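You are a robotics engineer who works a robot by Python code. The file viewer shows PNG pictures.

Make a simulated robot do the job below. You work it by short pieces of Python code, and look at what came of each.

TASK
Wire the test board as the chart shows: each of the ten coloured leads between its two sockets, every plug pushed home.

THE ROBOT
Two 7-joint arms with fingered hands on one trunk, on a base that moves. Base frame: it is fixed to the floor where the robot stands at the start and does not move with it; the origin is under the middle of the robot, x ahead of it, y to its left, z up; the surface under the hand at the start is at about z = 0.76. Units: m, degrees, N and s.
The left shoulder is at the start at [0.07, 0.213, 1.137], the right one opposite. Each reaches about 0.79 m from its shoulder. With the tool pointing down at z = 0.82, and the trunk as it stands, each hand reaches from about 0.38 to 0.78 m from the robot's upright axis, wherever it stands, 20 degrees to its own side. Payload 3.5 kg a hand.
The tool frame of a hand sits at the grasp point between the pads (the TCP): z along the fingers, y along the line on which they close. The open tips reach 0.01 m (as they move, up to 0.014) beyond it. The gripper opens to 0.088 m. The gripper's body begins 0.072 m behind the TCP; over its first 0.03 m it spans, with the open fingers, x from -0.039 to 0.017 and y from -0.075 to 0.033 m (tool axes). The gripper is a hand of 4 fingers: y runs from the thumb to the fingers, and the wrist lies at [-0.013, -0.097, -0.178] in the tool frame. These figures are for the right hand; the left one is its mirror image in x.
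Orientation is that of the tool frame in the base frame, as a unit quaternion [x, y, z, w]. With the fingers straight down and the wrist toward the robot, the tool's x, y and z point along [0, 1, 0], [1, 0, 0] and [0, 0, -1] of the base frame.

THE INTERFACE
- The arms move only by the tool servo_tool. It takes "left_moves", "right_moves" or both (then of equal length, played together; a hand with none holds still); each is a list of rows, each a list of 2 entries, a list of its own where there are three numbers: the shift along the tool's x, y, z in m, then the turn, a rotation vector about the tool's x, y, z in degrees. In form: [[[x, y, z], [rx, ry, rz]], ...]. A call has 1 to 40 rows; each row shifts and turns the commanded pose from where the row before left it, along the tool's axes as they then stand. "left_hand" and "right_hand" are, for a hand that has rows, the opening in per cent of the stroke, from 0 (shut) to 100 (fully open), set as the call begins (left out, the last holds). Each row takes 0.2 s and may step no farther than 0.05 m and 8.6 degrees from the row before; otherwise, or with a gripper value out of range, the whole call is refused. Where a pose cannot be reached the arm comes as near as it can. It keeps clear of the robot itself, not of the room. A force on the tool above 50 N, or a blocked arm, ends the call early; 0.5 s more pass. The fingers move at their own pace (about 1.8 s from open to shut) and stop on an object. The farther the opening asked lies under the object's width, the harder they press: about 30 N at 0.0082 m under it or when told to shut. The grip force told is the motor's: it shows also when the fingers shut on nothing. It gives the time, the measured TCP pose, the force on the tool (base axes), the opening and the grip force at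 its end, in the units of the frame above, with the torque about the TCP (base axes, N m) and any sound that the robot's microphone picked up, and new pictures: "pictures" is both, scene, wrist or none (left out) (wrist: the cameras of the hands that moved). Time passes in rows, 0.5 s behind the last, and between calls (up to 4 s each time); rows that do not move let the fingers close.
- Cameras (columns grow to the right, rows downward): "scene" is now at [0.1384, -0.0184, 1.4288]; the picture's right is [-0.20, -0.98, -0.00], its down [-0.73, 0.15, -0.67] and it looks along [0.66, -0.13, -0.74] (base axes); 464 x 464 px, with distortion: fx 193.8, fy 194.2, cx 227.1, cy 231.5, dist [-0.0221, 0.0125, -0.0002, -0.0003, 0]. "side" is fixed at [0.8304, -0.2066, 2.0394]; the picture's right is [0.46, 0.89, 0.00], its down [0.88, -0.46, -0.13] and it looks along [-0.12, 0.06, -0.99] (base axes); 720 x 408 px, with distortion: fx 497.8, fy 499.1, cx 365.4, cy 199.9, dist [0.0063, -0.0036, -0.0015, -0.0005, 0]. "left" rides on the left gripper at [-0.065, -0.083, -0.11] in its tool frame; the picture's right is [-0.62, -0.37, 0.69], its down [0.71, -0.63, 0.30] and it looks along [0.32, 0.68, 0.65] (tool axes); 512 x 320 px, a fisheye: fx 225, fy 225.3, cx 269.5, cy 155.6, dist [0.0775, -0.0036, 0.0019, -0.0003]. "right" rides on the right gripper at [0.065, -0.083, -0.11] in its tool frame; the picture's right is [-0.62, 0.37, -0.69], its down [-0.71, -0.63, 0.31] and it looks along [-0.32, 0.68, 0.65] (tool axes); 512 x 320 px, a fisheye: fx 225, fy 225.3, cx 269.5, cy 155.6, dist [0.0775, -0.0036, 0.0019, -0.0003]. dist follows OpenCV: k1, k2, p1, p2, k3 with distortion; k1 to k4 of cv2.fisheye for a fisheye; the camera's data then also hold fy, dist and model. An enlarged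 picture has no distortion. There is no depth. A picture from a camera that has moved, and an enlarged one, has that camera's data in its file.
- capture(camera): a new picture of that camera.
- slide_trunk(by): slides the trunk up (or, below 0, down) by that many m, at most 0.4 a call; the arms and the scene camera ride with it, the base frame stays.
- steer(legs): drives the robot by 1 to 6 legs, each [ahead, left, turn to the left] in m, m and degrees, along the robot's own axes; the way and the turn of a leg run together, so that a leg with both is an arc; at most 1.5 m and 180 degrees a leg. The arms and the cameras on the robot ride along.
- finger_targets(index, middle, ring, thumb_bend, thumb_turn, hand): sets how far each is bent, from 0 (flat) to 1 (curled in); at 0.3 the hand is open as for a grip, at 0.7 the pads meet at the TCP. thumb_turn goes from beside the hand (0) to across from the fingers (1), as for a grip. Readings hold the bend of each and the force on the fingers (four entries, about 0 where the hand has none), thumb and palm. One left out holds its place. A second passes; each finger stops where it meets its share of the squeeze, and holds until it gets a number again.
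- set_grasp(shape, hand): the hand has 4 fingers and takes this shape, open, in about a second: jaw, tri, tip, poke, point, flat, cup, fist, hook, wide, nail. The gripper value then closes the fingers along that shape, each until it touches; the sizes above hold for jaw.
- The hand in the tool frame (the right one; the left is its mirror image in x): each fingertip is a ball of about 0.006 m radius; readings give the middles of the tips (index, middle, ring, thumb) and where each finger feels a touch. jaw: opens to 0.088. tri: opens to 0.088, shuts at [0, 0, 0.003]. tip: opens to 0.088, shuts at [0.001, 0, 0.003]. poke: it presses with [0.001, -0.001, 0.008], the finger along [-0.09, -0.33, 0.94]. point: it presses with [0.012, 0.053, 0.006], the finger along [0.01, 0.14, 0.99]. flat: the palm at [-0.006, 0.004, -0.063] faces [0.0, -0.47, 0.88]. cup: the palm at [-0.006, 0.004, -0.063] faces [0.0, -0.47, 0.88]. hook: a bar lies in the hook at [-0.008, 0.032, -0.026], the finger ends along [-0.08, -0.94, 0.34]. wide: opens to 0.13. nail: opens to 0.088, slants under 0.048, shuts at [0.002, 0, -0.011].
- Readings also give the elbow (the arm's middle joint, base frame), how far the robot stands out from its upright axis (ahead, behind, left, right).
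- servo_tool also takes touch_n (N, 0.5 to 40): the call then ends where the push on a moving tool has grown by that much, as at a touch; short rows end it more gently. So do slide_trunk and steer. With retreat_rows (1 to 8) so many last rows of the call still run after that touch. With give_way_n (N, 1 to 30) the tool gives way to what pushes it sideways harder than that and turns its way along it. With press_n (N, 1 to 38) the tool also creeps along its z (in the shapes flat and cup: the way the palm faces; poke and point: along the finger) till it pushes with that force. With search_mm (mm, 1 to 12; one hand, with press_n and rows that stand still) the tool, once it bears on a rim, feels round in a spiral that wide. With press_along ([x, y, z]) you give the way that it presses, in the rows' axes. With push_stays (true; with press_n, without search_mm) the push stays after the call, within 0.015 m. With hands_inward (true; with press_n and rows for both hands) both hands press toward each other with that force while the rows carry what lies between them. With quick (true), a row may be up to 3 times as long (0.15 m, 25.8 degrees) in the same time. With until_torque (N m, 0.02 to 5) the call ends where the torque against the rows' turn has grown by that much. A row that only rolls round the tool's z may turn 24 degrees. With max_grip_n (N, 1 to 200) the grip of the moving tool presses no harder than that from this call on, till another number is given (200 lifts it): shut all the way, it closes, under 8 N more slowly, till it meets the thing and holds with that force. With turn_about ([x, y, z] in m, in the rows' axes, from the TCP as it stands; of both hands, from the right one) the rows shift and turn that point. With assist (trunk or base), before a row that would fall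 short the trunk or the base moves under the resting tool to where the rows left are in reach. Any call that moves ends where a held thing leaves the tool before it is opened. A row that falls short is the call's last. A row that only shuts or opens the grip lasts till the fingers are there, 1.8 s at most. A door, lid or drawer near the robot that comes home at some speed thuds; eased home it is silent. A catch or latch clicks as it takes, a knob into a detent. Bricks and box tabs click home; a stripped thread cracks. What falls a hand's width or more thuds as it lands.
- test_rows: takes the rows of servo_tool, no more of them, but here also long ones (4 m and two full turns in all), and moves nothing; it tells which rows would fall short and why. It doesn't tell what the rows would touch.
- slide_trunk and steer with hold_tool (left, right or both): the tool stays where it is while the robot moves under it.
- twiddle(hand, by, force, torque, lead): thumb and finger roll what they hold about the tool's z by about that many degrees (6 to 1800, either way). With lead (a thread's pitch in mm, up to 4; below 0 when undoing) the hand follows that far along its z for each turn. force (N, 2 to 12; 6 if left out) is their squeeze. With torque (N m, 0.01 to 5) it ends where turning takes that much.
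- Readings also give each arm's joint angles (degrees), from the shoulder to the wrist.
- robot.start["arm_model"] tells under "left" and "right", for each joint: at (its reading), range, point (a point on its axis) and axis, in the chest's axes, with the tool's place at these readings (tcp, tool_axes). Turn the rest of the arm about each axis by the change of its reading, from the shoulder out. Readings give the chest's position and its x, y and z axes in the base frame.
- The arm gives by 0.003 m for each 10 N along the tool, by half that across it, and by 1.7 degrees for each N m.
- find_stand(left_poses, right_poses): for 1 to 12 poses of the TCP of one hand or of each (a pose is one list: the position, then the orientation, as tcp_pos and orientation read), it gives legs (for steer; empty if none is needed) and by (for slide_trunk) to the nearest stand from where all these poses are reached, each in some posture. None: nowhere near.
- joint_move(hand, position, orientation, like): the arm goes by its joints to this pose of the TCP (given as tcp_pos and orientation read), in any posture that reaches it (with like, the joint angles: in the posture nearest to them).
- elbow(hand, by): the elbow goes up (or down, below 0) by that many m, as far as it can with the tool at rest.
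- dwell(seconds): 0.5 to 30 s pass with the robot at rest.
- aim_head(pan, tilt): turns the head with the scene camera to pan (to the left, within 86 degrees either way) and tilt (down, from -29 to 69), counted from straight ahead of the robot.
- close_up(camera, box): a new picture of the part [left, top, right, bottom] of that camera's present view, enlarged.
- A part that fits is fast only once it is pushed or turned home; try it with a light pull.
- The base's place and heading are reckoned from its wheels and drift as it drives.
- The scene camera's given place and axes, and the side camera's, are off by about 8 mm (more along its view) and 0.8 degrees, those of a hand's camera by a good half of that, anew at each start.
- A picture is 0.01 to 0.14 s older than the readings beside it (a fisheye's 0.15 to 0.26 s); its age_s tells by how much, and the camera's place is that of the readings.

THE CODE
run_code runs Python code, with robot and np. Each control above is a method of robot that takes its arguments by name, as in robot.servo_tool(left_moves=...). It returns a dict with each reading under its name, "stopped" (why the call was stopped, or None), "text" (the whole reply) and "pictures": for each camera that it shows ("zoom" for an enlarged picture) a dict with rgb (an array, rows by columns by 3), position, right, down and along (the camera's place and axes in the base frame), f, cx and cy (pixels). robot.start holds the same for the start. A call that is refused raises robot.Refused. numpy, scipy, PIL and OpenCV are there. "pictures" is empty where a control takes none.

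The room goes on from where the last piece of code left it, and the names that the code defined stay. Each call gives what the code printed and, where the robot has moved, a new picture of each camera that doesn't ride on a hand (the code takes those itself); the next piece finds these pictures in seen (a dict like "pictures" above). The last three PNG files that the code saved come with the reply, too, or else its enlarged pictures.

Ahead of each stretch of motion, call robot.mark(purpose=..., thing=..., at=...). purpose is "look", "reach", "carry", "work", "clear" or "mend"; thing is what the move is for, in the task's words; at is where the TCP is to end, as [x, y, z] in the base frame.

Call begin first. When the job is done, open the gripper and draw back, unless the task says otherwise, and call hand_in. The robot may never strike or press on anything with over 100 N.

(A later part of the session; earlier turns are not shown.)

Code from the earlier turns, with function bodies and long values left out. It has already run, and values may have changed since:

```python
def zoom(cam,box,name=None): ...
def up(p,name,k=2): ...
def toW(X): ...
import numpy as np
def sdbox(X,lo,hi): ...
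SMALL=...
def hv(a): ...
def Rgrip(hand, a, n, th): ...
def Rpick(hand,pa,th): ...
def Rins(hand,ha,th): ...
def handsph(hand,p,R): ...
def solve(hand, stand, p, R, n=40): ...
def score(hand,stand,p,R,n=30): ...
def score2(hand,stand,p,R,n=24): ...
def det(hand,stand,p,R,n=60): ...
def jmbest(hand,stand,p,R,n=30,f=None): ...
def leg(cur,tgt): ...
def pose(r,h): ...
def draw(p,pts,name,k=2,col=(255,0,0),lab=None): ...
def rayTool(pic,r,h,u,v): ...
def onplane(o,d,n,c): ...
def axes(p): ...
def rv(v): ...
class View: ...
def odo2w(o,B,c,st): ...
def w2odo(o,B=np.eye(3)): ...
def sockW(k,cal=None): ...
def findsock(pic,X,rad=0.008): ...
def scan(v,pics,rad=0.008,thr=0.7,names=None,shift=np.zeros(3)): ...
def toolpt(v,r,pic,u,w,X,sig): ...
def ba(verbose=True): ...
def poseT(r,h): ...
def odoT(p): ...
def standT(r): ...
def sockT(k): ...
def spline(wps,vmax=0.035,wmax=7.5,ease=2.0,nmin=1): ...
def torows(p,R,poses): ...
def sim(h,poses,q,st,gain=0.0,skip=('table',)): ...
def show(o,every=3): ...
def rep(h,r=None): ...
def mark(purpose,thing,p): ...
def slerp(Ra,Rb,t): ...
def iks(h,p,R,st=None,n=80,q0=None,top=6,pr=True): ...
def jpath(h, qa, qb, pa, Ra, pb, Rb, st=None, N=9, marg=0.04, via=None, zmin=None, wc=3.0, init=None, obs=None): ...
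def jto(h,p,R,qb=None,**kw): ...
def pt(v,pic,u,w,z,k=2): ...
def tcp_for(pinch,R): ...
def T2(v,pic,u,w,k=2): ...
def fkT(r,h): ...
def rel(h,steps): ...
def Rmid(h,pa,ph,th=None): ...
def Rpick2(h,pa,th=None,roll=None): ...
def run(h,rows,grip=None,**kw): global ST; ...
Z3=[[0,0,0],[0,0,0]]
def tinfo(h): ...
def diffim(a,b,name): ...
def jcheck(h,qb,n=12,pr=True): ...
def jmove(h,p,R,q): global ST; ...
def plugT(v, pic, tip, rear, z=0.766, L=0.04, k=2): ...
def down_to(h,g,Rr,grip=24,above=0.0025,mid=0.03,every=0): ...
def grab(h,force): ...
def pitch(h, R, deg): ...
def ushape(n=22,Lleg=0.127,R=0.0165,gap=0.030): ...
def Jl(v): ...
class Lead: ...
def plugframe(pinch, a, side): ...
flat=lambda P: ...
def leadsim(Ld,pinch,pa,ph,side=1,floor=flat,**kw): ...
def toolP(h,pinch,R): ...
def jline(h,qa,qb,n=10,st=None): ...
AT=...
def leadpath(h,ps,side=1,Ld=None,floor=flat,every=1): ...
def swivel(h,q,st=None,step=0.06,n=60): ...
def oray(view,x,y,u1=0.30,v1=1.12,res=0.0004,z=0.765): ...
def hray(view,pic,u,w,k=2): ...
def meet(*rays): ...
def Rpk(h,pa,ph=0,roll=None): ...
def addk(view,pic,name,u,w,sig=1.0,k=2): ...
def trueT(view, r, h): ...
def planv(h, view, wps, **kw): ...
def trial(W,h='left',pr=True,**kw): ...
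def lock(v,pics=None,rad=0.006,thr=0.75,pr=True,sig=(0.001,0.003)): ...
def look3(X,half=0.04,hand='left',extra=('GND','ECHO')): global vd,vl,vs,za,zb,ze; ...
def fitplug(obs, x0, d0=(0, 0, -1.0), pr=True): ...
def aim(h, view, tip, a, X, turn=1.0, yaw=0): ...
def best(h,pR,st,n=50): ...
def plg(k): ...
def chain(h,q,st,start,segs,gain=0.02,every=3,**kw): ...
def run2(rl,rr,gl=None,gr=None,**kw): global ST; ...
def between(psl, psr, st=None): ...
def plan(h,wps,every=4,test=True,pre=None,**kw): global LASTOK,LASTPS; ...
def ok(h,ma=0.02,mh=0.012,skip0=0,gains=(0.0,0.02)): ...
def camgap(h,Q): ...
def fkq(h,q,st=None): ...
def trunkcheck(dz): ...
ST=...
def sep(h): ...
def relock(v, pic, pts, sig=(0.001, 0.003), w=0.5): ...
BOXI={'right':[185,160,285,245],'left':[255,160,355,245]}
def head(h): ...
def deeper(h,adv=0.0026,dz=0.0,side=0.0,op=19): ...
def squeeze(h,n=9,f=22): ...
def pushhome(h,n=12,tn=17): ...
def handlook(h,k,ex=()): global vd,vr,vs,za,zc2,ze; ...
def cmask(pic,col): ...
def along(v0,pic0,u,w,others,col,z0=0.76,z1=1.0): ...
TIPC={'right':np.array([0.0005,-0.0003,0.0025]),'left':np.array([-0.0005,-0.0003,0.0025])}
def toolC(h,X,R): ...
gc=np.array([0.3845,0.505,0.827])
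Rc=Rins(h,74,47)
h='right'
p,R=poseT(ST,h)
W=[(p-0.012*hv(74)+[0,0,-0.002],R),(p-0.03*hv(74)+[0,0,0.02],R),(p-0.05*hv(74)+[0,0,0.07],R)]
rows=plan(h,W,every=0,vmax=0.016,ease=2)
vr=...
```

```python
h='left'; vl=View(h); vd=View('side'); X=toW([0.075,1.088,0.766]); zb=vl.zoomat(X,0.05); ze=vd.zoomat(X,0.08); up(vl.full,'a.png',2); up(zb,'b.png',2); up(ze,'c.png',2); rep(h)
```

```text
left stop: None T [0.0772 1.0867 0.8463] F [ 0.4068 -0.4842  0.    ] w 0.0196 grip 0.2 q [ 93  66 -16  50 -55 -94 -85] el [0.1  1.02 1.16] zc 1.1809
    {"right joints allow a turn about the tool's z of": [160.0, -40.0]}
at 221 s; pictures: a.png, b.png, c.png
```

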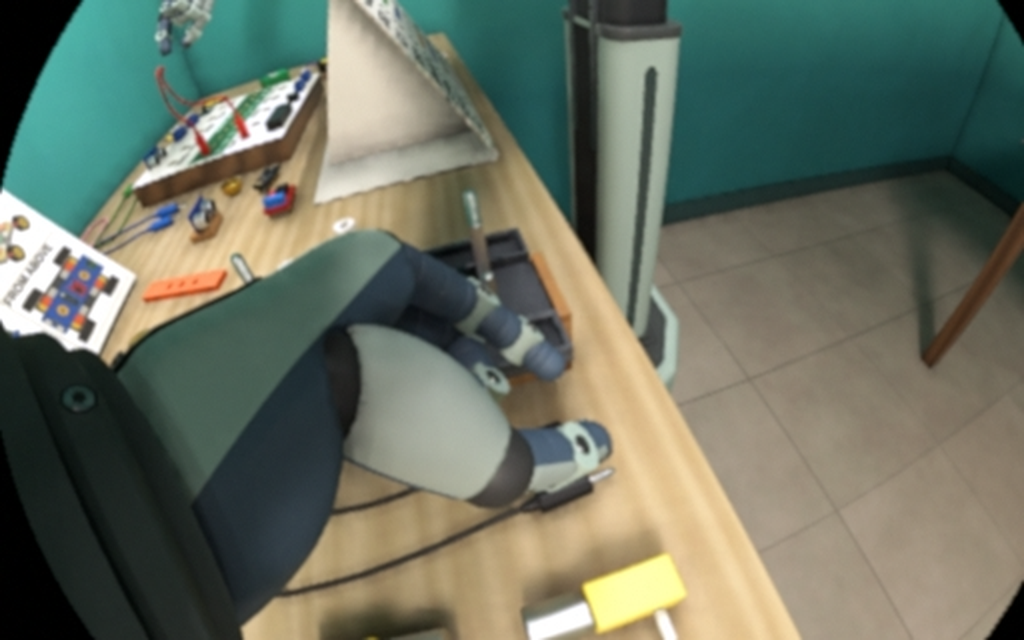

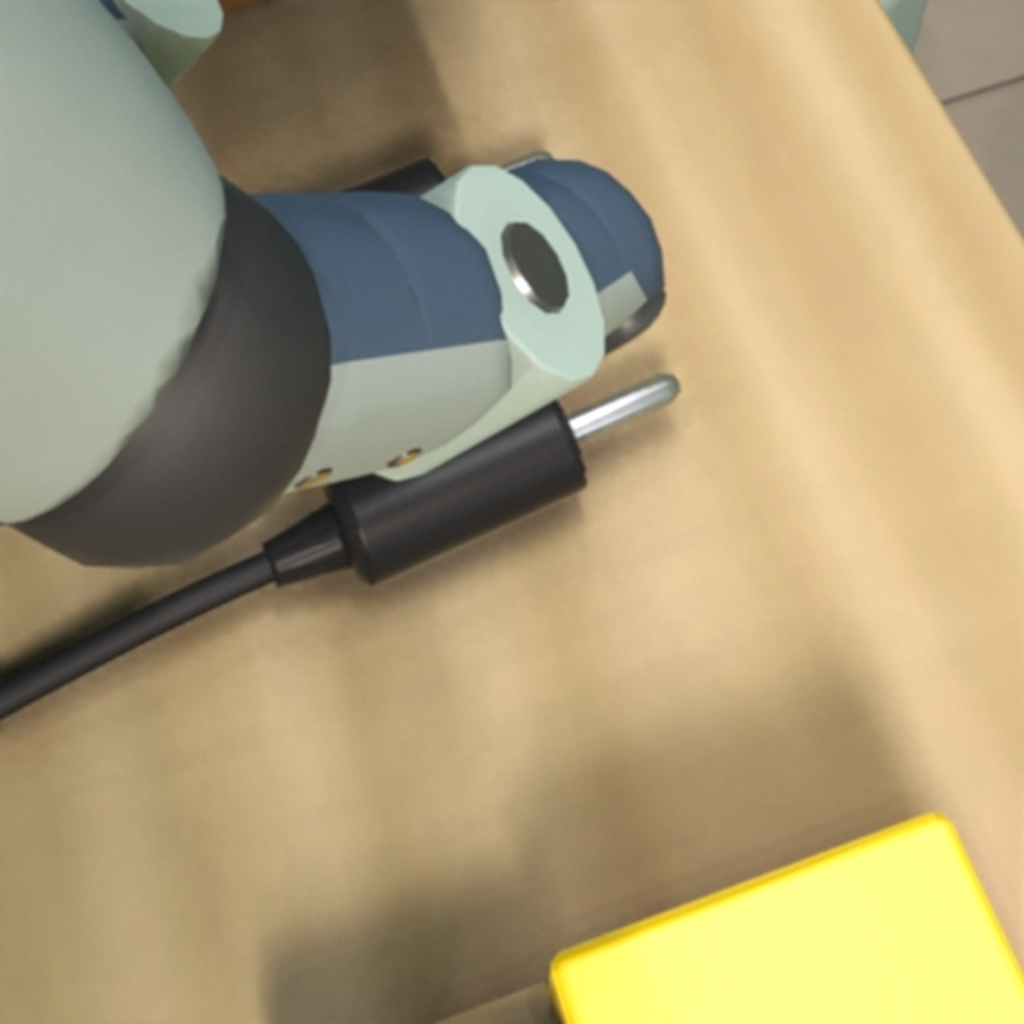

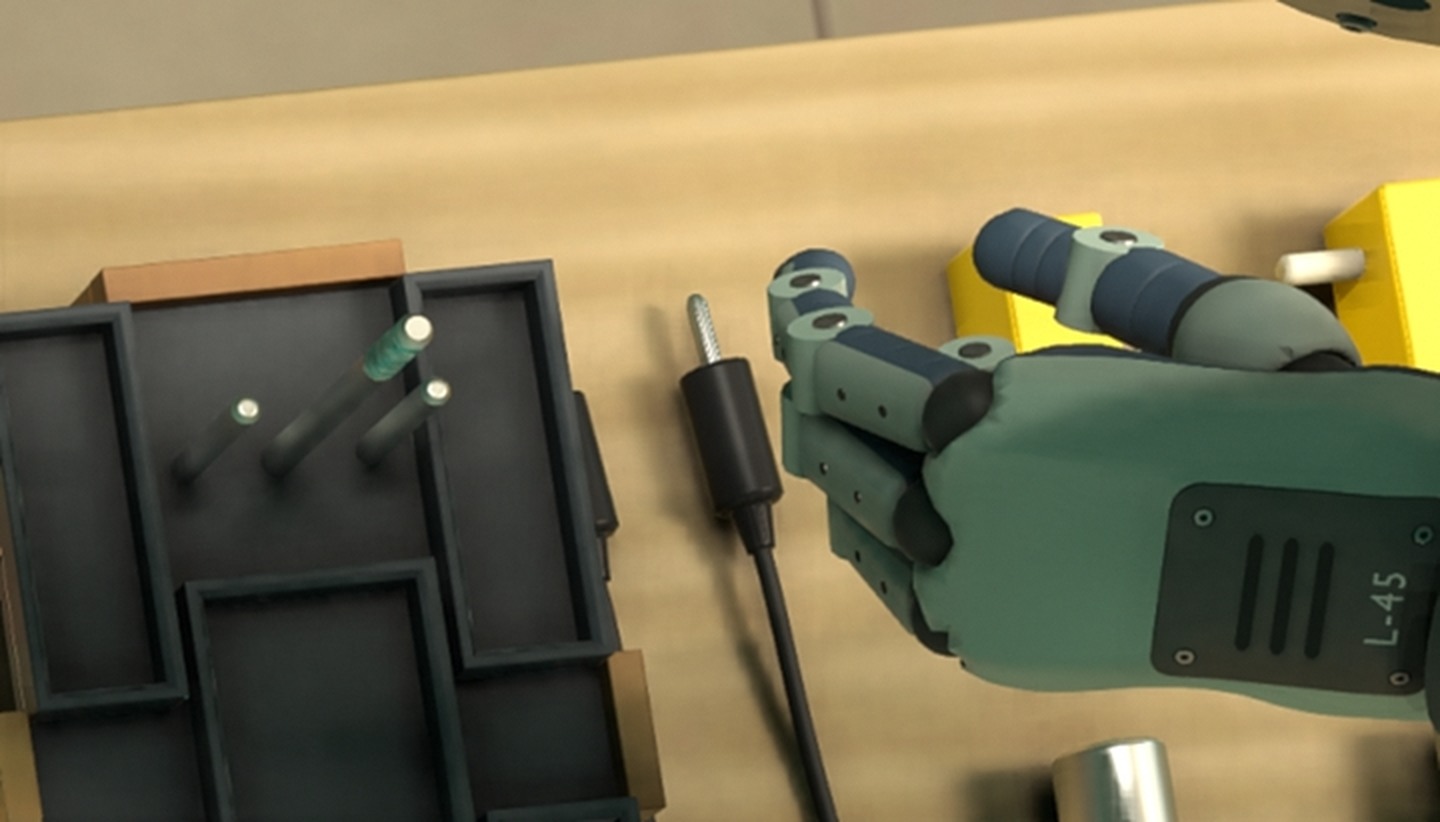

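```python
h='left'; p,R=poseT(ST,h); ft=np.array(ST[h+'_fingertips'])
for n,a_,b_ in (('tip',(679,383),(696,294)),('face',(565,440),(715,372)),('rear',(352,531),(747,497)),('boot',(272,563),(761,548))):
    print(n,meet(hray(vl,zb,*a_),hray(vd,ze,*b_)),'hand cam on plane',pt(vl,zb,*a_,0.765),'side on plane',pt(vd,ze,*b_,0.765))
I=p+R@ft[0]; Th=p+R@ft[3]; print('index read',I,'side',pt(vd,ze,815,288,I[2]),'thumb read',Th,'side',pt(vd,ze,1015,250,Th[2]))
print('black2',pt(vl,zb,430,160,0.769),pt(vl,zb,550,160,0.766),pt(vd,ze,618,525,0.767))
print('chassis edge',pt(vd,ze,553,262,0.815),pt(vd,ze,615,655,0.815),'block',pt(vd,ze,640,650,0.815),pt(vd,ze,665,810,0.815))
print('motor',pt(vl,zb,552,962,0.781),pt(vl,zb,938,815,0.781),pt(vd,ze,948,265,0.76),pt(vd,ze,1052,765,0.775))
```

```text
tip (array([0.0524, 1.0851, 0.7656]), np.float64(0.0007)) hand cam on plane [0.053 1.085 0.765] side on plane [0.0514 1.0854 0.765 ]
face (array([0.0664, 1.0868, 0.7648]), np.float64(0.0006)) hand cam on plane [0.0671 1.087  0.765 ] side on plane [0.0659 1.0866 0.765 ]
rear (array([0.0905, 1.0889, 0.7656]), np.float64(0.0014)) hand cam on plane [0.0918 1.0891 0.765 ] side on plane [0.089  1.0889 0.765 ]
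boot (array([0.0998, 1.0897, 0.7661]), np.float64(0.001)) hand cam on plane [0.1007 1.0897 0.765 ] side on plane [0.0985 1.0899 0.765 ]
index read [0.0771 1.0711 0.843 ] side [0.0768 1.07   0.843 ] thumb read [0.0739 1.1034 0.8445] side [0.074  1.1035 0.8445]
black2 [0.0709 1.0524 0.769 ] [0.0569 1.0553 0.766 ] [0.0924 1.0646 0.767 ]
chassis edge [0.0592 1.0394 0.815 ] [0.1284 1.0398 0.815 ] block [0.128  1.0441 0.815 ] [0.1559 1.0442 0.815 ]
motor [0.0865 1.1337 0.781 ] [0.0509 1.1335 0.781 ] [0.0489 1.1331 0.76  ] [0.1448 1.1301 0.775 ]
at 221 s; pictures: none, as the robot has not moved
```

```python
SMALL['motors']=lambda X:sdbox(X,[0.048,1.13,0.76],[0.2,1.22,0.782])
SMALL['chassis']=lambda X:np.min([sdbox(X,[0.055,0.935,0.76],[0.228,1.041,0.816]),sdbox(X,[0.125,0.93,0.76],[0.158,1.045,0.816]),sdbox(X,[0.08,0.98,0.76],[0.2,1.0,0.878])],0)
st=standT(ST); h='left'
def best2(h,pR,st,n=40,sgn=-1):
    s=solve(h,st,pR[0],pR[1],n)
    if s is None: return '   --     '
    m=(s['q'][:,6]*sgn>0)&(camgap(h,s['q'])>0.06)
    if not m.any(): return '   ++     '
    i=np.where(m,s['jm'],-99).argmax(); return 'jm%2.0f q6%4.0f'%(s['jm'][i],np.degrees(s['q'][i,5]))
for P_ in ([0.12,1.10,0.88],[0.14,1.10,0.98],[0.14,1.10,1.08],[0.14,1.10,1.15],[0.22,1.09,1.0],[0.27,1.07,1.09],[0.2,0.98,1.15],[0.3,0.95,1.09],[0.33,0.8,1.09]):
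    print(P_,' | '.join(best2(h,toolP(h,P_,Rins(h,ha,47)),st) for ha in (270,285,300,315,330,345)))
```

```text
[0.12, 1.1, 0.88]    ++      |    ++      |    ++      |    ++      | jm12 q6-103 | jm11 q6 -89
[0.14, 1.1, 0.98]    ++      |    ++      |    ++      |    ++      | jm 8 q6-107 | jm17 q6 -90
[0.14, 1.1, 1.08]    --      |    --      |    --      |    --      | jm 3 q6-112 | jm14 q6-101
[0.14, 1.1, 1.15]    --      |    --      |    --      |    --      |    --      | jm 9 q6-106
[0.22, 1.09, 1.0]    --      |    --      |    --      |    ++      | jm 5 q6-110 | jm 6 q6 -83
[0.27, 1.07, 1.09]    --      |    --      |    --      |    --      | jm 6 q6-100 | jm20 q6 -85
[0.2, 0.98, 1.15]    --      |    --      |    ++      | jm 4 q6-104 | jm13 q6 -92 | jm 7 q6 -79
[0.3, 0.95, 1.09]    --      |    --      | jm 9 q6-106 | jm 7 q6 -98 | jm 7 q6 -78 | jm10 q6 -57
[0.33, 0.8, 1.09] jm 8 q6-107 | jm17 q6 -98 | jm15 q6 -80 | jm 5 q6 -55 | jm12 q6 -44 | jm15 q6 -33
at 221 s; pictures: none, as the robot has not moved
```

```python
for P_ in ([0.14,1.10,0.88],[0.16,1.10,0.98],[0.18,1.10,1.08],[0.22,1.09,1.0],[0.27,1.07,1.09],[0.3,0.95,1.09],[0.33,0.8,1.09],[0.36,0.62,1.09]):
    print(P_,' | '.join(best2(h,toolP(h,P_,Rins(h,ha,47)),st) for ha in (320,335,350,5,20,35)))
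tipb=np.array([0.0527,1.0851,0.765]); pab=185.6; gbk=tipb-0.0445*hv(pab); gbk[2]=0.7665
def trial2(h,segs,every=4,**kw):
    p,R=poseT(ST,h); ps=[]; cur=(p,R)
    for W in segs: s=spline([cur]+W,**kw); ps+=s; cur=s[-1]
    o=sim(h,ps,ST[h+'_joint angles'],standT(ST),0.02)
    if every: show([x for i,x in enumerate(o) if i%every==0 or i==len(o)-1],1)
    k=int(np.ceil(len(ps)/40)); t=robot.test_rows(**{h+'_moves':torows(p,R,ps[k-1:-1:k][:39]+[ps[-1]])})['text'].split('\n')[0]; print(len(ps),'k',k,t[:300]); return ps
WB=[toolP(h,gbk+[0.01,0.005,0.05],Rpk(h,pab,15)),toolP(h,[0.15,1.10,0.88],Rpk(h,pab-5,55)),toolP(h,[0.20,1.10,0.97],Rpk(h,pab-10,85)),toolP(h,[0.26,1.08,1.085],Rins(h,352,47)),toolP(h,[0.31,0.95,1.09],Rins(h,340,47)),toolP(h,[0.345,0.78,1.09],Rins(h,320,47)),toolP(h,[0.38,0.60,1.09],Rins(h,305,47))]
ps=trial2(h,[[toolP(h,gbk,Rpk(h,pab))],WB],vmax=0.028,wmax=7.5)
```

```text
[0.14, 1.1, 0.88] jm 4 q6-111 | jm13 q6 -96 | jm19 q6 -77 | jm15 q6 -59 | jm20 q6 -38 | jm19 q6 -20
[0.16, 1.1, 0.98] jm 4 q6-111 | jm 8 q6 -96 | jm10 q6 -81 | jm 6 q6 -66 | jm19 q6 -45 | jm15 q6 -28
[0.18, 1.1, 1.08]    --      | jm 8 q6-103 | jm 5 q6 -88 | jm17 q6 -67 | jm10 q6 -45 | jm 5 q6 -33
[0.22, 1.09, 1.0] jm 5 q6-110 | jm15 q6-100 | jm 6 q6 -78 | jm 6 q6 -62 | jm19 q6 -35 | jm14 q6 -16
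[0.27, 1.07, 1.09]    ++      | jm 4 q6 -95 | jm27 q6 -78 | jm19 q6 -62 | jm17 q6 -45 | jm20 q6 -23
[0.3, 0.95, 1.09] jm 6 q6 -88 | jm12 q6 -72 | jm 6 q6 -45 | jm17 q6 -41 | jm16 q6 -19 | jm 8 q6  -2
[0.33, 0.8, 1.09] jm 5 q6 -50 | jm 4 q6 -36 | jm14 q6 -27 | jm 5 q6 -11 |    --      |    --     
[0.36, 0.62, 1.09] jm24 q6 -34 | jm16 q6 -12 | jm 9 q6   6 | jm 3 q6  20 |    --      | jm 3 q6  27
 0 [0.079 1.087 0.84 ] [ 91  65 -13  49 -47 -94 -92] err 0.000 arm 0.142 wheels hand 0.032 chassis self 0.18 el [0.1  1.02 1.15]
 1 [0.1   1.089 0.769] [  60   59   19   29  -11  -99 -121] err 0.000 arm 0.075 motors hand 0.006 motors self 0.17 el [0.11 0.99 1.08]
 2 [0.11  1.095 0.824] [ 105   65  -23   58  -33  -81 -114] err 0.000 arm 0.158 wheels hand 0.027 chassis self 0.18 el [0.1  1.02 1.19]
 3 [0.136 1.099 0.864] [ 135   65  -54   71  -52  -64 -122] err 0.000 arm 0.173 chart hand 0.061 chassis self 0.19 el [0.07 1.02 1.24]
 4 [0.166 1.1   0.914] [ 156   66  -72   73  -70  -57 -128] err 0.000 arm 0.173 chart hand 0.083 chassis self 0.19 el [0.03 1.03 1.26]
 5 [0.205 1.099 0.99 ] [ 168   64  -77   73  -82  -55 -125] err 0.010 arm 0.173 chart hand 0.136 chassis self 0.19 el [0.01 1.02 1.28]
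 6 [0.254 1.082 1.086] [ 168   52  -68   77  -82  -55 -118] err 0.029 arm 0.173 chart hand 0.221 chassis self 0.17 el [0.03 0.99 1.34]
 7 [0.297 0.987 1.092] [ 167   49  -56   87  -79  -59 -120] err 0.000 arm 0.173 chart hand 0.230 chassis self 0.16 el [0.04 0.98 1.35]
 8 [0.322 0.886 1.093] [ 161   38  -45  101  -70  -55 -131] err 0.000 arm 0.173 chart hand 0.175 chart self 0.14 el [0.08 0.94 1.38]
 9 [0.342 0.786 1.093] [ 156   32  -28  107  -63  -52 -135] err 0.000 arm 0.173 chart hand 0.143 chart self 0.12 el [0.11 0.91 1.39]
10 [0.363 0.682 1.093] [ 149   28   -7  107  -53  -48 -135] err 0.000 arm 0.173 chart hand 0.154 chart self 0.11 el [0.14 0.88 1.39]
11 [0.378 0.602 1.093] [ 141   25   11  102  -45  -47 -133] err 0.000 arm 0.173 chart hand 0.169 chart self 0.09 el [0.18 0.86 1.37]
45 k 2 left hand would fall short: row 11, 12, 13, 14 (row 11: joint 1, 5 at its end (1 is at the shoulder); short by 0.055 m and 4.0 degrees; another posture of the arm reaches the last pose; with assist the robot looks for a place from which the rows are in reach)
at 221 s; pictures: scene, side
```

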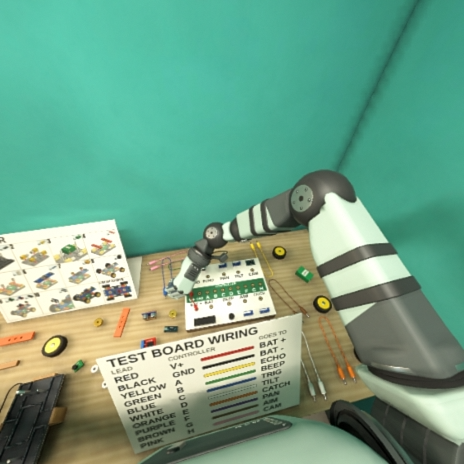

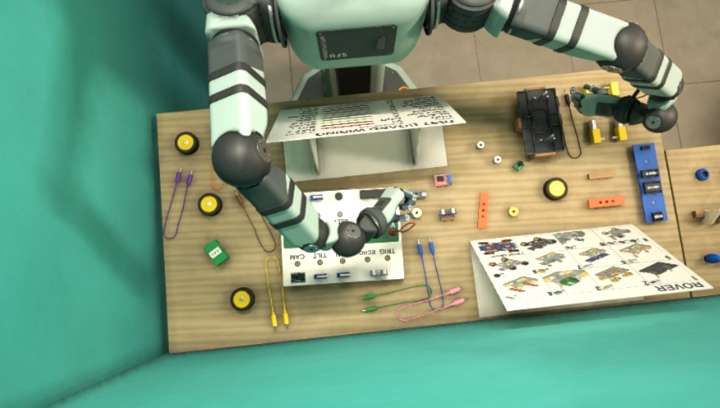

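```python
h='left'; pk=toolP(h,gbk,Rpk(h,pab))
o=sim(h,spline([poseT(ST,h),pk]),ST[h+'_joint angles'],standT(ST),0.02); qpk=o[-1]['q']; print(qpk)
for P_,ha in (([0.27,1.07,1.09],350),([0.27,1.07,1.09],5),([0.27,1.07,1.09],20),([0.2,1.10,1.09],20)):
    print(P_,ha); iks(h,*toolP(h,P_,Rins(h,ha,47)),top=3)
e=toolP(h,[0.27,1.07,1.09],Rins(h,5,47)); qs=iks(h,*e,q0=qpk,pr=False)
for qe in qs[:2]:
    W,Q=jpath(h,qpk,qe,*pk,*e,N=8,level=2,marg=0.03,via=[(1,pk[0]+[0.005,0.005,0.04])])
    for w,q in zip(W,Q[1:]):
        a_=w[1]@AT[h]; print(np.round(w[0],3),np.round(q).astype(int),'pitch %.0f'%np.degrees(np.arcsin(-a_[2])),'ytilt %.0f'%np.degrees(np.arcsin(w[1][2,1])),'yhead %.0f'%np.degrees(np.arctan2(w[1][1,1],w[1][0,1])))
    trial2(h,[[pk],W],vmax=0.028,wmax=7.5)
```

```text
[  59.6131   58.5518   19.1617   28.5418  -10.7476  -98.7978 -120.9511]
[0.27, 1.07, 1.09] 350
  ik [ 29 115 137  78  47 -78 160] jm 10 cl 0.173 chart self 0.18 [-0.05  1.02  1.29]
  ik [  27  121  124   83    0  -79 -166] jm 6 cl 0.173 chart self 0.18 [-0.06  1.01  1.3 ]
  ik [   5  116  120   68  -80  -75 -107] jm 4 cl 0.173 chart self 0.19 [-0.01  1.02  1.29]
[0.27, 1.07, 1.09] 5
  ik [  14  130  111   91  -48  -58 -131] jm 17 cl 0.173 chart self 0.17 [-0.04  0.99  1.35]
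  ik [  41  125  118   95    8  -62 -162] jm 10 cl 0.173 chart self 0.17 [-0.1  1.   1.3]
  ik [ 80 109 119  86  74 -50 163] jm 9 cl 0.173 chart self 0.19 [-0.08  1.03  1.21]
[0.27, 1.07, 1.09] 20
  ik [  39  133  113  106   -6  -45 -147] jm 14 cl 0.173 chart self 0.16 [-0.12  0.98  1.33]
  ik [  71  123  114  105   39  -42 -165] jm 7 cl 0.173 chart self 0.18 [-0.14  1.01  1.24]
  ik [  -5  141  103  100  -68  -33 -121] jm 6 cl 0.173 chart self 0.15 [0.01 0.95 1.39]
[0.2, 1.1, 1.09] 20
  ik [  58  136  106  103   18  -55 -163] jm 9 cl 0.173 chart self 0.15 [-0.17  0.97  1.29]
  ik [  17  139   92   99  -57  -49 -129] jm 8 cl 0.173 chart self 0.15 [-0.07  0.96  1.37]
  ik [  39  139   99  103  -20  -55 -146] jm 8 cl 0.173 chart self 0.15 [-0.14  0.96  1.34]
jpath cost 0.58 arm 0.075 hand -0.003 self 0.166 end q [  13  130  110   91  -50  -58 -130]
[0.105 1.1   0.804] [  61   69   31   31  -18 -102 -114] pitch 8 ytilt 3 yhead -74
[0.109 1.137 0.824] [  58   78   42   31  -27  -98 -113] pitch 23 ytilt 4 yhead -71
[0.117 1.171 0.849] [  52   87   55   34  -37  -92 -116] pitch 42 ytilt 3 yhead -71
[0.132 1.187 0.886] [  43   95   68   42  -44  -85 -121] pitch 58 ytilt 2 yhead -74
[0.157 1.182 0.933] [  34  103   80   53  -49  -79 -126] pitch 71 ytilt 2 yhead -77
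[0.189 1.158 0.985] [  26  112   91   66  -51  -72 -129] pitch 80 ytilt 1 yhead -80
[0.226 1.119 1.039] [  19  120  101   79  -51  -65 -130] pitch 86 ytilt 1 yhead -83
[0.267 1.069 1.093] [  13  130  110   91  -50  -58 -130] pitch 90 ytilt 0 yhead -85
 0 [0.079 1.087 0.84 ] [ 91  65 -13  49 -47 -94 -92] err 0.000 arm 0.142 wheels hand 0.032 chassis self 0.18 el [0.1  1.02 1.15]
 1 [0.1   1.089 0.769] [  60   59   19   29  -11  -99 -121] err 0.000 arm 0.075 motors hand 0.006 motors self 0.17 el [0.11 0.99 1.08]
 2 [0.106 1.108 0.811] [  72   71   21   36   -9  -98 -123] err 0.000 arm 0.131 motors hand 0.034 motors self 0.19 el [0.08 1.02 1.12]
 3 [0.114 1.162 0.84 ] [  85   84   19   37  -23  -92 -125] err 0.000 arm 0.172 chart hand 0.064 motors self 0.20 el [0.02 1.04 1.15]
 4 [0.135 1.187 0.891] [  91   94   23   36  -56  -89 -110] err 0.000 arm 0.173 chart hand 0.115 motors self 0.20 el [-0.02  1.04  1.15]
 5 [0.176 1.169 0.966] [ 44  99  71  43 -81 -79 -98] err 0.000 arm 0.173 chart hand 0.169 chassis self 0.20 el [-0.03  1.04  1.19]
 6 [0.228 1.118 1.041] [   5  119  101   72  -74  -59 -115] err 0.000 arm 0.173 chart hand 0.190 chassis self 0.18 el [-0.02  1.02  1.3 ]
 7 [0.267 1.069 1.093] [   7  130  110   89  -60  -55 -125] err 0.000 arm 0.173 chart hand 0.228 chassis self 0.17 el [-0.02  0.99  1.35]
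29 k 1 every row is in reach
jpath cost 0.58 arm 0.075 hand -0.003 self 0.166 end q [  13  130  110   91  -50  -58 -130]
[0.105 1.1   0.804] [  61   69   31   31  -18 -102 -114] pitch 8 ytilt 3 yhead -74
[0.109 1.137 0.824] [  58   78   42   31  -27  -98 -113] pitch 23 ytilt 4 yhead -71
[0.117 1.171 0.849] [  52   87   55   34  -37  -92 -116] pitch 42 ytilt 3 yhead -71
[0.132 1.187 0.886] [  43   95   68   42  -44  -85 -121] pitch 58 ytilt 2 yhead -74
[0.157 1.182 0.933] [  34  103   80   53  -49  -79 -126] pitch 71 ytilt 2 yhead -77
[0.189 1.158 0.985] [  26  112   91   66  -51  -72 -129] pitch 80 ytilt 1 yhead -80
[0.226 1.119 1.039] [  19  120  101   79  -51  -65 -130] pitch 86 ytilt 1 yhead -83
[0.267 1.069 1.093] [  13  130  110   91  -50  -58 -130] pitch 90 ytilt 0 yhead -85
 0 [0.079 1.087 0.84 ] [ 91  65 -13  49 -47 -94 -92] err 0.000 arm 0.142 wheels hand 0.032 chassis self 0.18 el [0.1  1.02 1.15]
 1 [0.1   1.089 0.769] [  60   59   19   29  -11  -99 -121] err 0.000 arm 0.075 motors hand 0.006 motors self 0.17 el [0.11 0.99 1.08]
 2 [0.106 1.108 0.811] [  72   71   21   36   -9  -98 -123] err 0.000 arm 0.131 motors hand 0.034 motors self 0.19 el [0.08 1.02 1.12]
 3 [0.114 1.162 0.84 ] [  85   84   19   37  -23  -92 -125] err 0.000 arm 0.172 chart hand 0.064 motors self 0.20 el [0.02 1.04 1.15]
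 4 [0.135 1.187 0.891] [  91   94   23   36  -56  -89 -110] err 0.000 arm 0.173 chart hand 0.115 motors self 0.20 el [-0.02  1.04  1.15]
 5 [0.176 1.169 0.966] [ 44  99  71  43 -81 -79 -98] err 0.000 arm 0.173 chart hand 0.169 chassis self 0.20 el [-0.03  1.04  1.19]
 6 [0.228 1.118 1.041] [   5  119  101   72  -74  -59 -115] err 0.000 arm 0.173 chart hand 0.190 chassis self 0.18 el [-0.02  1.02  1.3 ]
 7 [0.267 1.069 1.093] [   7  130  110   89  -60  -55 -125] err 0.000 arm 0.173 chart hand 0.228 chassis self 0.17 el [-0.02  0.99  1.35]
29 k 1 every row is in reach
at 221 s; pictures: scene, side
```

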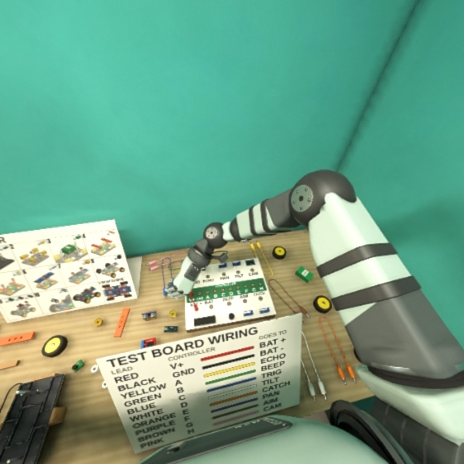

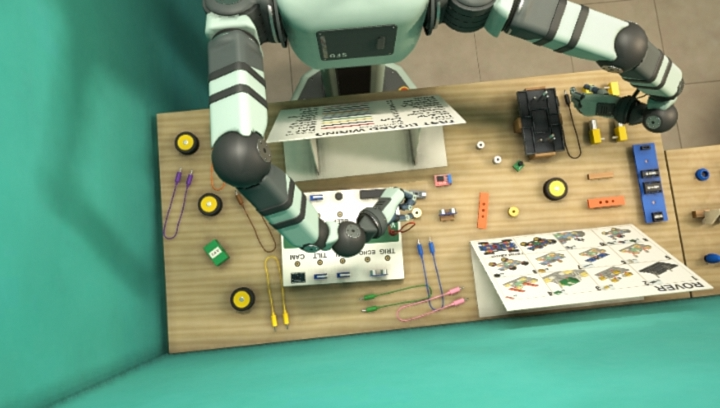

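```python
h='left'
def WBk(ph,pa_,z=1.11):
    return [toolP(h,gbk+[0.004,0.004,0.05],Rpk(h,pab,ph[0])),toolP(h,[0.13,1.10,0.92],Rpk(h,pa_[0],ph[1])),toolP(h,[0.18,1.10,1.04],Rpk(h,pa_[1],ph[2])),toolP(h,[0.255,1.06,z],Rpk(h,pa_[2],ph[3])),toolP(h,[0.31,0.94,z],Rpk(h,pa_[3],ph[4])),toolP(h,[0.345,0.78,1.11],Rins(h,312,47)),toolP(h,[0.38,0.60,1.11],Rins(h,300,47))]
for ph,pa_ in (((8,25,40,52,78),(183,180,172,150)),((8,30,45,60,80),(178,168,160,145)),((5,15,25,40,70),(183,180,175,155))):
    print(ph,pa_); ps=trial2(h,[[pk],WBk(ph,pa_)],every=6,vmax=0.028,wmax=7.5)
```

```text
(8, 25, 40, 52, 78) (183, 180, 172, 150)
 0 [0.079 1.087 0.84 ] [ 91  65 -13  49 -47 -94 -92] err 0.000 arm 0.142 wheels hand 0.032 chassis self 0.18 el [0.1  1.02 1.15]
 1 [0.101 1.091 0.793] [  77   62    3   42  -19  -92 -117] err 0.000 arm 0.106 motors hand 0.011 chassis self 0.18 el [0.12 1.   1.12]
 2 [0.133 1.1   0.929] [ 140   57  -52   70  -42  -82 -113] err 0.000 arm 0.173 chart hand 0.093 chassis self 0.18 el [0.09 1.   1.28]
 3 [0.195 1.096 1.064] [ 168   53  -53   69  -48  -94 -103] err 0.001 arm 0.173 chart hand 0.204 chassis self 0.17 el [0.04 0.99 1.33]
 4 [0.279 1.022 1.114] [165  57 -32  67 -80 -93 -78] err 0.000 arm 0.173 chart hand 0.249 chassis self 0.17 el [0.05 1.   1.32]
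 5 [0.318 0.903 1.113] [ 161   42  -37   90  -73  -70 -117] err 0.000 arm 0.173 chart hand 0.198 chart self 0.15 el [0.07 0.95 1.37]
 6 [0.348 0.759 1.113] [ 154   36  -15  102  -59  -62 -133] err 0.000 arm 0.173 chart hand 0.157 chart self 0.13 el [0.11 0.92 1.38]
 7 [0.377 0.609 1.113] [ 141   27   14   98  -46  -55 -131] err 0.000 arm 0.173 chart hand 0.180 chart self 0.10 el [0.18 0.87 1.37]
 8 [0.378 0.602 1.113] [ 140   27   16   98  -44  -55 -131] err 0.000 arm 0.173 chart hand 0.182 chart self 0.10 el [0.18 0.87 1.37]
44 k 2 left hand would fall short: row 12, 13, 14, 15, 16, 17, 18, 19, 20, 21, 22 (row 12: joint 1, 7 at its end (1 is at the shoulder); short by 0.016 m and 4.0 degrees; another posture of the arm reaches the last pose; with assist the robot looks for a place from which the rows are in reach)
(8, 30, 45, 60, 80) (178, 168, 160, 145)
 0 [0.079 1.087 0.84 ] [ 91  65 -13  49 -47 -94 -92] err 0.000 arm 0.142 wheels hand 0.032 chassis self 0.18 el [0.1  1.02 1.15]
 1 [0.101 1.091 0.794] [  78   62    3   42  -19  -92 -117] err 0.000 arm 0.106 motors hand 0.011 chassis self 0.18 el [0.12 1.   1.12]
 2 [0.13  1.1   0.921] [ 138   56  -54   71  -46  -78 -118] err 0.000 arm 0.173 chart hand 0.088 chassis self 0.17 el [0.1  1.   1.28]
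 3 [0.188 1.099 1.056] [ 166   51  -55   71  -43  -94 -123] err 0.000 arm 0.173 chart hand 0.198 chassis self 0.17 el [0.04 0.99 1.34]
 4 [0.277 1.025 1.114] [ 168   48  -28   75   12  -95 -170] err 0.013 arm 0.173 chart hand 0.247 chassis self 0.16 el [0.05 0.97 1.36]
 5 [0.321 0.89  1.113] [ 168   55   -7   91   10  -84 -170] err 0.021 arm 0.173 chart hand 0.191 chart self 0.17 el [0.05 0.99 1.34]
 6 [0.352 0.735 1.113] [ 156   54   14  106   -3  -66 -159] err 0.000 arm 0.173 chart hand 0.159 chart self 0.16 el [0.08 0.98 1.33]
 7 [0.378 0.602 1.113] [ 137   36   30  100  -20  -58 -143] err 0.000 arm 0.173 chart hand 0.182 chart self 0.12 el [0.17 0.9  1.35]
43 k 2 left hand would fall short: row 12, 13, 14, 15, 16, 17, 18, 19, 20, 21, 22 (row 12: joint 1, 7 at its end (1 is at the shoulder); short by 0.032 m and 7.0 degrees; another posture of the arm reaches the last pose; with assist the robot looks for a place from which the rows are in reach)
(5, 15, 25, 40, 70) (183, 180, 175, 155)
 0 [0.079 1.087 0.84 ] [ 91  65 -13  49 -47 -94 -92] err 0.000 arm 0.142 wheels hand 0.032 chassis self 0.18 el [0.1  1.02 1.15]
 1 [0.101 1.091 0.795] [  77   62    4   41  -18  -93 -117] err 0.000 arm 0.105 motors hand 0.011 chassis self 0.18 el [0.12 1.   1.12]
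 2 [0.139 1.1   0.944] [ 135   56  -44   66  -34  -91 -111] err 0.000 arm 0.173 chart hand 0.102 chassis self 0.17 el [0.1  1.   1.27]
 3 [0.21  1.091 1.08 ] [ 157   48  -41   65  -20 -102 -118] err 0.000 arm 0.173 chart hand 0.217 chassis self 0.16 el [0.08 0.98 1.34]
 4 [0.285 1.009 1.114] [ 167   46  -36   78  -45  -88 -107] err 0.000 arm 0.173 chart hand 0.252 chassis self 0.15 el [0.05 0.97 1.37]
 5 [0.32  0.894 1.113] [ 161   38  -37   93  -69  -68 -116] err 0.000 arm 0.173 chart hand 0.193 chart self 0.14 el [0.08 0.94 1.38]
 6 [0.348 0.759 1.113] [ 154   36  -15  102  -59  -62 -133] err 0.000 arm 0.173 chart hand 0.157 chart self 0.13 el [0.11 0.92 1.38]
 7 [0.377 0.609 1.113] [ 141   27   14   98  -46  -55 -131] err 0.000 arm 0.173 chart hand 0.180 chart self 0.10 el [0.18 0.87 1.37]
 8 [0.378 0.602 1.113] [ 140   27   16   98  -44  -55 -131] err 0.000 arm 0.173 chart hand 0.182 chart self 0.10 el [0.18 0.87 1.37]
44 k 2 every row is in reach
at 221 s; pictures: scene, side
```

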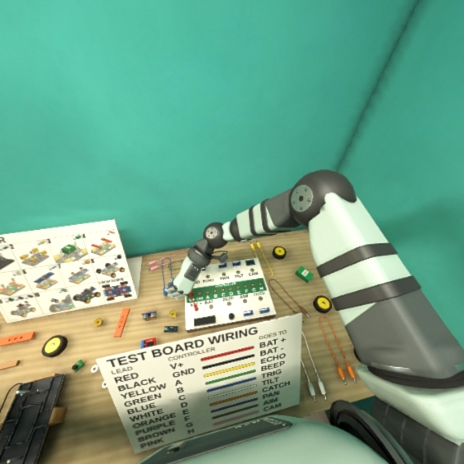

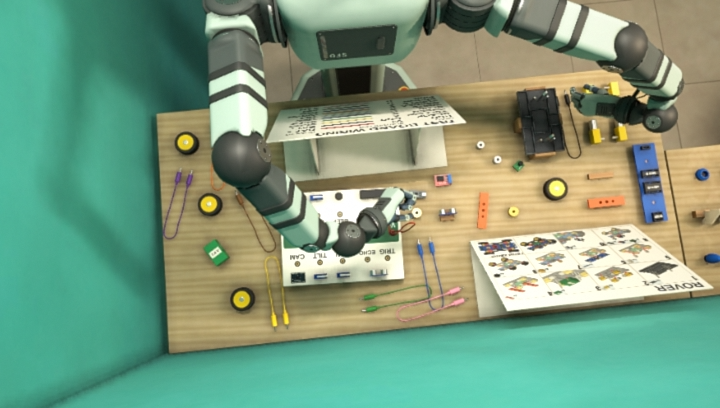

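```python
import inspect
import dis,io,contextlib
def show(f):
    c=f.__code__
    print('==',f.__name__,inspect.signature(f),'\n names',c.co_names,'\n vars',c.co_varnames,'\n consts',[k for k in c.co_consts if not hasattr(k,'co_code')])
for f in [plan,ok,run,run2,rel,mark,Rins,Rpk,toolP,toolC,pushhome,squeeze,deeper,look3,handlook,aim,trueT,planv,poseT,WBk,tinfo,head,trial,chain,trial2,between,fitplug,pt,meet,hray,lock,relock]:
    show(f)
print(WBk((5,15,25,40,70),(183,180,175,155))[0])
print([k for k in dir(View) if not k.startswith('__')])
print(type(ST), ST.keys() if hasattr(ST,'keys') else '')
```

```text
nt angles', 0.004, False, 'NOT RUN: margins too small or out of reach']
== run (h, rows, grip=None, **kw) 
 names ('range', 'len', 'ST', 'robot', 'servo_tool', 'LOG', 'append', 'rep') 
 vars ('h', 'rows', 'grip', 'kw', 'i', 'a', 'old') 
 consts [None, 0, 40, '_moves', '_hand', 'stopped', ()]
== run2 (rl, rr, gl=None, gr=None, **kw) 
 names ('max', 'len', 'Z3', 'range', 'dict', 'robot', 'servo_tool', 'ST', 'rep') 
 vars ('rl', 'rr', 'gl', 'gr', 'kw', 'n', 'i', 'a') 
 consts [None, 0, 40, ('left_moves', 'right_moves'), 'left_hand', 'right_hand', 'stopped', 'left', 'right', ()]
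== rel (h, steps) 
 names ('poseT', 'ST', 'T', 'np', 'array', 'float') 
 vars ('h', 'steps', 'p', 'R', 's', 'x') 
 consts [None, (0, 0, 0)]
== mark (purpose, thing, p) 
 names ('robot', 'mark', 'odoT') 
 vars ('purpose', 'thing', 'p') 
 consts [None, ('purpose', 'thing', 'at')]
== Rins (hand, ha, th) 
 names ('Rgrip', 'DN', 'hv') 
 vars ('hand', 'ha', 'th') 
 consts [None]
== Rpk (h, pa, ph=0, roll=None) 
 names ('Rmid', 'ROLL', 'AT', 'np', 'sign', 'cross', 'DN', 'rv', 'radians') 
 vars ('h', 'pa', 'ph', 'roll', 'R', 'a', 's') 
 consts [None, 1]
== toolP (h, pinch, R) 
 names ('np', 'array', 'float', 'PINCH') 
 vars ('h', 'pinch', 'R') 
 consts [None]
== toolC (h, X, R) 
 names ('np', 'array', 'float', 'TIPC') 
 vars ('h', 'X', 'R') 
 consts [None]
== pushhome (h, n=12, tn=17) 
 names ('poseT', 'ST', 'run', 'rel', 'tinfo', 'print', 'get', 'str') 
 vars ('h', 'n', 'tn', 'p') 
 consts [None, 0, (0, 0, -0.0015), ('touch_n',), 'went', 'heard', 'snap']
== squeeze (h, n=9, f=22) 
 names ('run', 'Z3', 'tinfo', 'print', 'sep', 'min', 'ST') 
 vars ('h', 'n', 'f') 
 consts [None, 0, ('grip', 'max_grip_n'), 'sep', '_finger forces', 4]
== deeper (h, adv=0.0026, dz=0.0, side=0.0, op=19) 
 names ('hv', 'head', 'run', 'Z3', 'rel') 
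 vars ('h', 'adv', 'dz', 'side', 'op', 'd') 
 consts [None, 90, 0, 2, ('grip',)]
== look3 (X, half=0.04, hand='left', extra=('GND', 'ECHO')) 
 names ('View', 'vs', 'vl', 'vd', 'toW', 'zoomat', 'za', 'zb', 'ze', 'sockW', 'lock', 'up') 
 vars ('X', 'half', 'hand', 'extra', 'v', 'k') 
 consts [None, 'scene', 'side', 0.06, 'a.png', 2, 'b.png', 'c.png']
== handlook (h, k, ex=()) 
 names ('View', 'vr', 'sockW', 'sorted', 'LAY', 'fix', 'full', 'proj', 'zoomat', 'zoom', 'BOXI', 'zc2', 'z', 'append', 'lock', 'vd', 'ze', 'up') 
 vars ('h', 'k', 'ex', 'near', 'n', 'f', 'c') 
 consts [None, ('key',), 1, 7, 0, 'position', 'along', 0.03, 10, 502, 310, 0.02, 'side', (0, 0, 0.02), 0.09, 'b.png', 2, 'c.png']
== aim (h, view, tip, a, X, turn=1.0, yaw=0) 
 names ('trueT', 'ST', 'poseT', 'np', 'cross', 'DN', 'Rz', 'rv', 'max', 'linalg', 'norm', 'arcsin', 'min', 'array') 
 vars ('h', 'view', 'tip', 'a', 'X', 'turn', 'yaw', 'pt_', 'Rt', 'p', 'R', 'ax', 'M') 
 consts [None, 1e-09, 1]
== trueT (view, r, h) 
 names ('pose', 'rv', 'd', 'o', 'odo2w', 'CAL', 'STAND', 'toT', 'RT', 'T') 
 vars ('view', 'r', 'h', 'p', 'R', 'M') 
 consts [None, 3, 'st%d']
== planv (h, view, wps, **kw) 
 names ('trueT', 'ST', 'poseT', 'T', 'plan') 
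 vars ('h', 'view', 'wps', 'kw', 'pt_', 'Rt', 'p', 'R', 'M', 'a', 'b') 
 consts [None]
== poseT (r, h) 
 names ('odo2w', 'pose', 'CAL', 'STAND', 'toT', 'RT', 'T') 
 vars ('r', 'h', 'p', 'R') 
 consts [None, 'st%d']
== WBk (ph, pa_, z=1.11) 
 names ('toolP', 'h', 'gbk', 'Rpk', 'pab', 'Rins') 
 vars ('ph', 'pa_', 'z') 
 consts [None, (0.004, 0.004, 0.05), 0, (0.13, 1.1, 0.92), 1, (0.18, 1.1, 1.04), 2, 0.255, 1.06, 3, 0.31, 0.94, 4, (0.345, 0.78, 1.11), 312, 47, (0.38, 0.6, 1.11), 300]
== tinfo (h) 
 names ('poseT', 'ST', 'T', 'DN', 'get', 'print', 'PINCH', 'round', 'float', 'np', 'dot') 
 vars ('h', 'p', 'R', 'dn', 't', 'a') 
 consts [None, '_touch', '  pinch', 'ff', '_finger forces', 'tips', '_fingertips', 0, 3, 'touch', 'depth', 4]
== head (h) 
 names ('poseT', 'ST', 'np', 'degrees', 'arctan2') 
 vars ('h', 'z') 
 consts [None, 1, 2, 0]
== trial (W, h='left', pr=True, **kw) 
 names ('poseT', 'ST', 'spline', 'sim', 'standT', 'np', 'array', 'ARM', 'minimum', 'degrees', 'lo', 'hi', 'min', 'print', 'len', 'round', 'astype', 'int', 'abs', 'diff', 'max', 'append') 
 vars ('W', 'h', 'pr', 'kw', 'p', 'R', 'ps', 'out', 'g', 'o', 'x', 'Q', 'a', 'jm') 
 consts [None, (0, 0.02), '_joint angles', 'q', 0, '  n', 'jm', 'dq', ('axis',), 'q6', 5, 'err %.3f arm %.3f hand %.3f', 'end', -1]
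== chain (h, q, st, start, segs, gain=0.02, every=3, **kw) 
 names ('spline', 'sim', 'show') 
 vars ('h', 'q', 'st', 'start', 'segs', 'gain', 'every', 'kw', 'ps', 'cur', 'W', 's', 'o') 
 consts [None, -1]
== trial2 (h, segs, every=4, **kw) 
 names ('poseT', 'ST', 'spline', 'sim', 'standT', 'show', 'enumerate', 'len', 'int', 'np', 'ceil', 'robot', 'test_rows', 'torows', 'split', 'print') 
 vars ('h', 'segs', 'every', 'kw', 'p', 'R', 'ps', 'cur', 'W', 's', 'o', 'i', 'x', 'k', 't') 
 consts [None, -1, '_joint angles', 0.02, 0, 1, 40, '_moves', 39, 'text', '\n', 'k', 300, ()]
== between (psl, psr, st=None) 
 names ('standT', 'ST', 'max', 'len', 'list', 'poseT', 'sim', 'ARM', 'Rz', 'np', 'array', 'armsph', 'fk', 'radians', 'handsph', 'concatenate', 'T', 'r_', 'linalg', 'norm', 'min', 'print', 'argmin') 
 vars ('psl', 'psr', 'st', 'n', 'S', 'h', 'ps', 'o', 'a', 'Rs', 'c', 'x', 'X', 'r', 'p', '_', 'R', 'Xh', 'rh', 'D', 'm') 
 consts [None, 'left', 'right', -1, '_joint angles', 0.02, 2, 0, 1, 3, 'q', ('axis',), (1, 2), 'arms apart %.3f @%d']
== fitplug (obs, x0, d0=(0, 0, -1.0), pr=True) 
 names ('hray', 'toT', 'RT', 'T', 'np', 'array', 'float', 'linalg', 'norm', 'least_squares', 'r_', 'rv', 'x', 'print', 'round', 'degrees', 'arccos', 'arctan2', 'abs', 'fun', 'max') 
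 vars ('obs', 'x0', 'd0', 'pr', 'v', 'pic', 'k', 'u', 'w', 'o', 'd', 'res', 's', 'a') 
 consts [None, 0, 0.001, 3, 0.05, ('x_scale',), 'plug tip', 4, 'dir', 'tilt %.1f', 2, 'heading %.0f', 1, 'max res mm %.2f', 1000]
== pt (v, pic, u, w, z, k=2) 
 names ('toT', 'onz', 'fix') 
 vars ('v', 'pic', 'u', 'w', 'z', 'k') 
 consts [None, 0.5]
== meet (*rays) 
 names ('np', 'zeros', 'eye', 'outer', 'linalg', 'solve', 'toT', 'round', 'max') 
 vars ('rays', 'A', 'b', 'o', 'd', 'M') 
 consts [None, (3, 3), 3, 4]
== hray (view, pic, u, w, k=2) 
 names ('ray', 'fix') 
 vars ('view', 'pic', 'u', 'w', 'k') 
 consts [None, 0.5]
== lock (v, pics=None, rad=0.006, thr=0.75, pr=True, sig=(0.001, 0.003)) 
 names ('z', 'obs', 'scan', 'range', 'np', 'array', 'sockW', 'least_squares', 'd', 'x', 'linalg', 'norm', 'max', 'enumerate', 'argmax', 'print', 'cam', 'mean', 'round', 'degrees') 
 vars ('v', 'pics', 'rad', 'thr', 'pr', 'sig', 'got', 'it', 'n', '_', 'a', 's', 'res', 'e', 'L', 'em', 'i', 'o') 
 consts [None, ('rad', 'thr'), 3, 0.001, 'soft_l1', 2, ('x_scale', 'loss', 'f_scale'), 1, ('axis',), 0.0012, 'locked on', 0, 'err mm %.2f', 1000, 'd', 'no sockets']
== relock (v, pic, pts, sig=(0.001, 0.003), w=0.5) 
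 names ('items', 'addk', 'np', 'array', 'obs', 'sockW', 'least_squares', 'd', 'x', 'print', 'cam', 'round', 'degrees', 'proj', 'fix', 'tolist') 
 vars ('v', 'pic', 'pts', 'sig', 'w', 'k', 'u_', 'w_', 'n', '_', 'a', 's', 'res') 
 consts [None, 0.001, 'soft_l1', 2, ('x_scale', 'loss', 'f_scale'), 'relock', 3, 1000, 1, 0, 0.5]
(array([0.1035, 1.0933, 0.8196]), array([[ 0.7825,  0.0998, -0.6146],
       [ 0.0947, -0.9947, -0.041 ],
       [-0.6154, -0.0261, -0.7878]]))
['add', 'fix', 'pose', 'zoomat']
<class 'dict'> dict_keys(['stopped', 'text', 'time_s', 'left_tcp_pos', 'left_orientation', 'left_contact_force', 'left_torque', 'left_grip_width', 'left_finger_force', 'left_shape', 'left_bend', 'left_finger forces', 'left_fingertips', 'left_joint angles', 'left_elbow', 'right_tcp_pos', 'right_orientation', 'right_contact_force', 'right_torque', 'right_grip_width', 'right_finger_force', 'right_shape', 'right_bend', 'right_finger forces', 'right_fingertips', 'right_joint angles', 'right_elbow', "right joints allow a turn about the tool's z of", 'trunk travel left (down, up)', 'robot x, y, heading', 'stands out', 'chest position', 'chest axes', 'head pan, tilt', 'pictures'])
at 221 s; pictures: none, as the robot has not moved
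```

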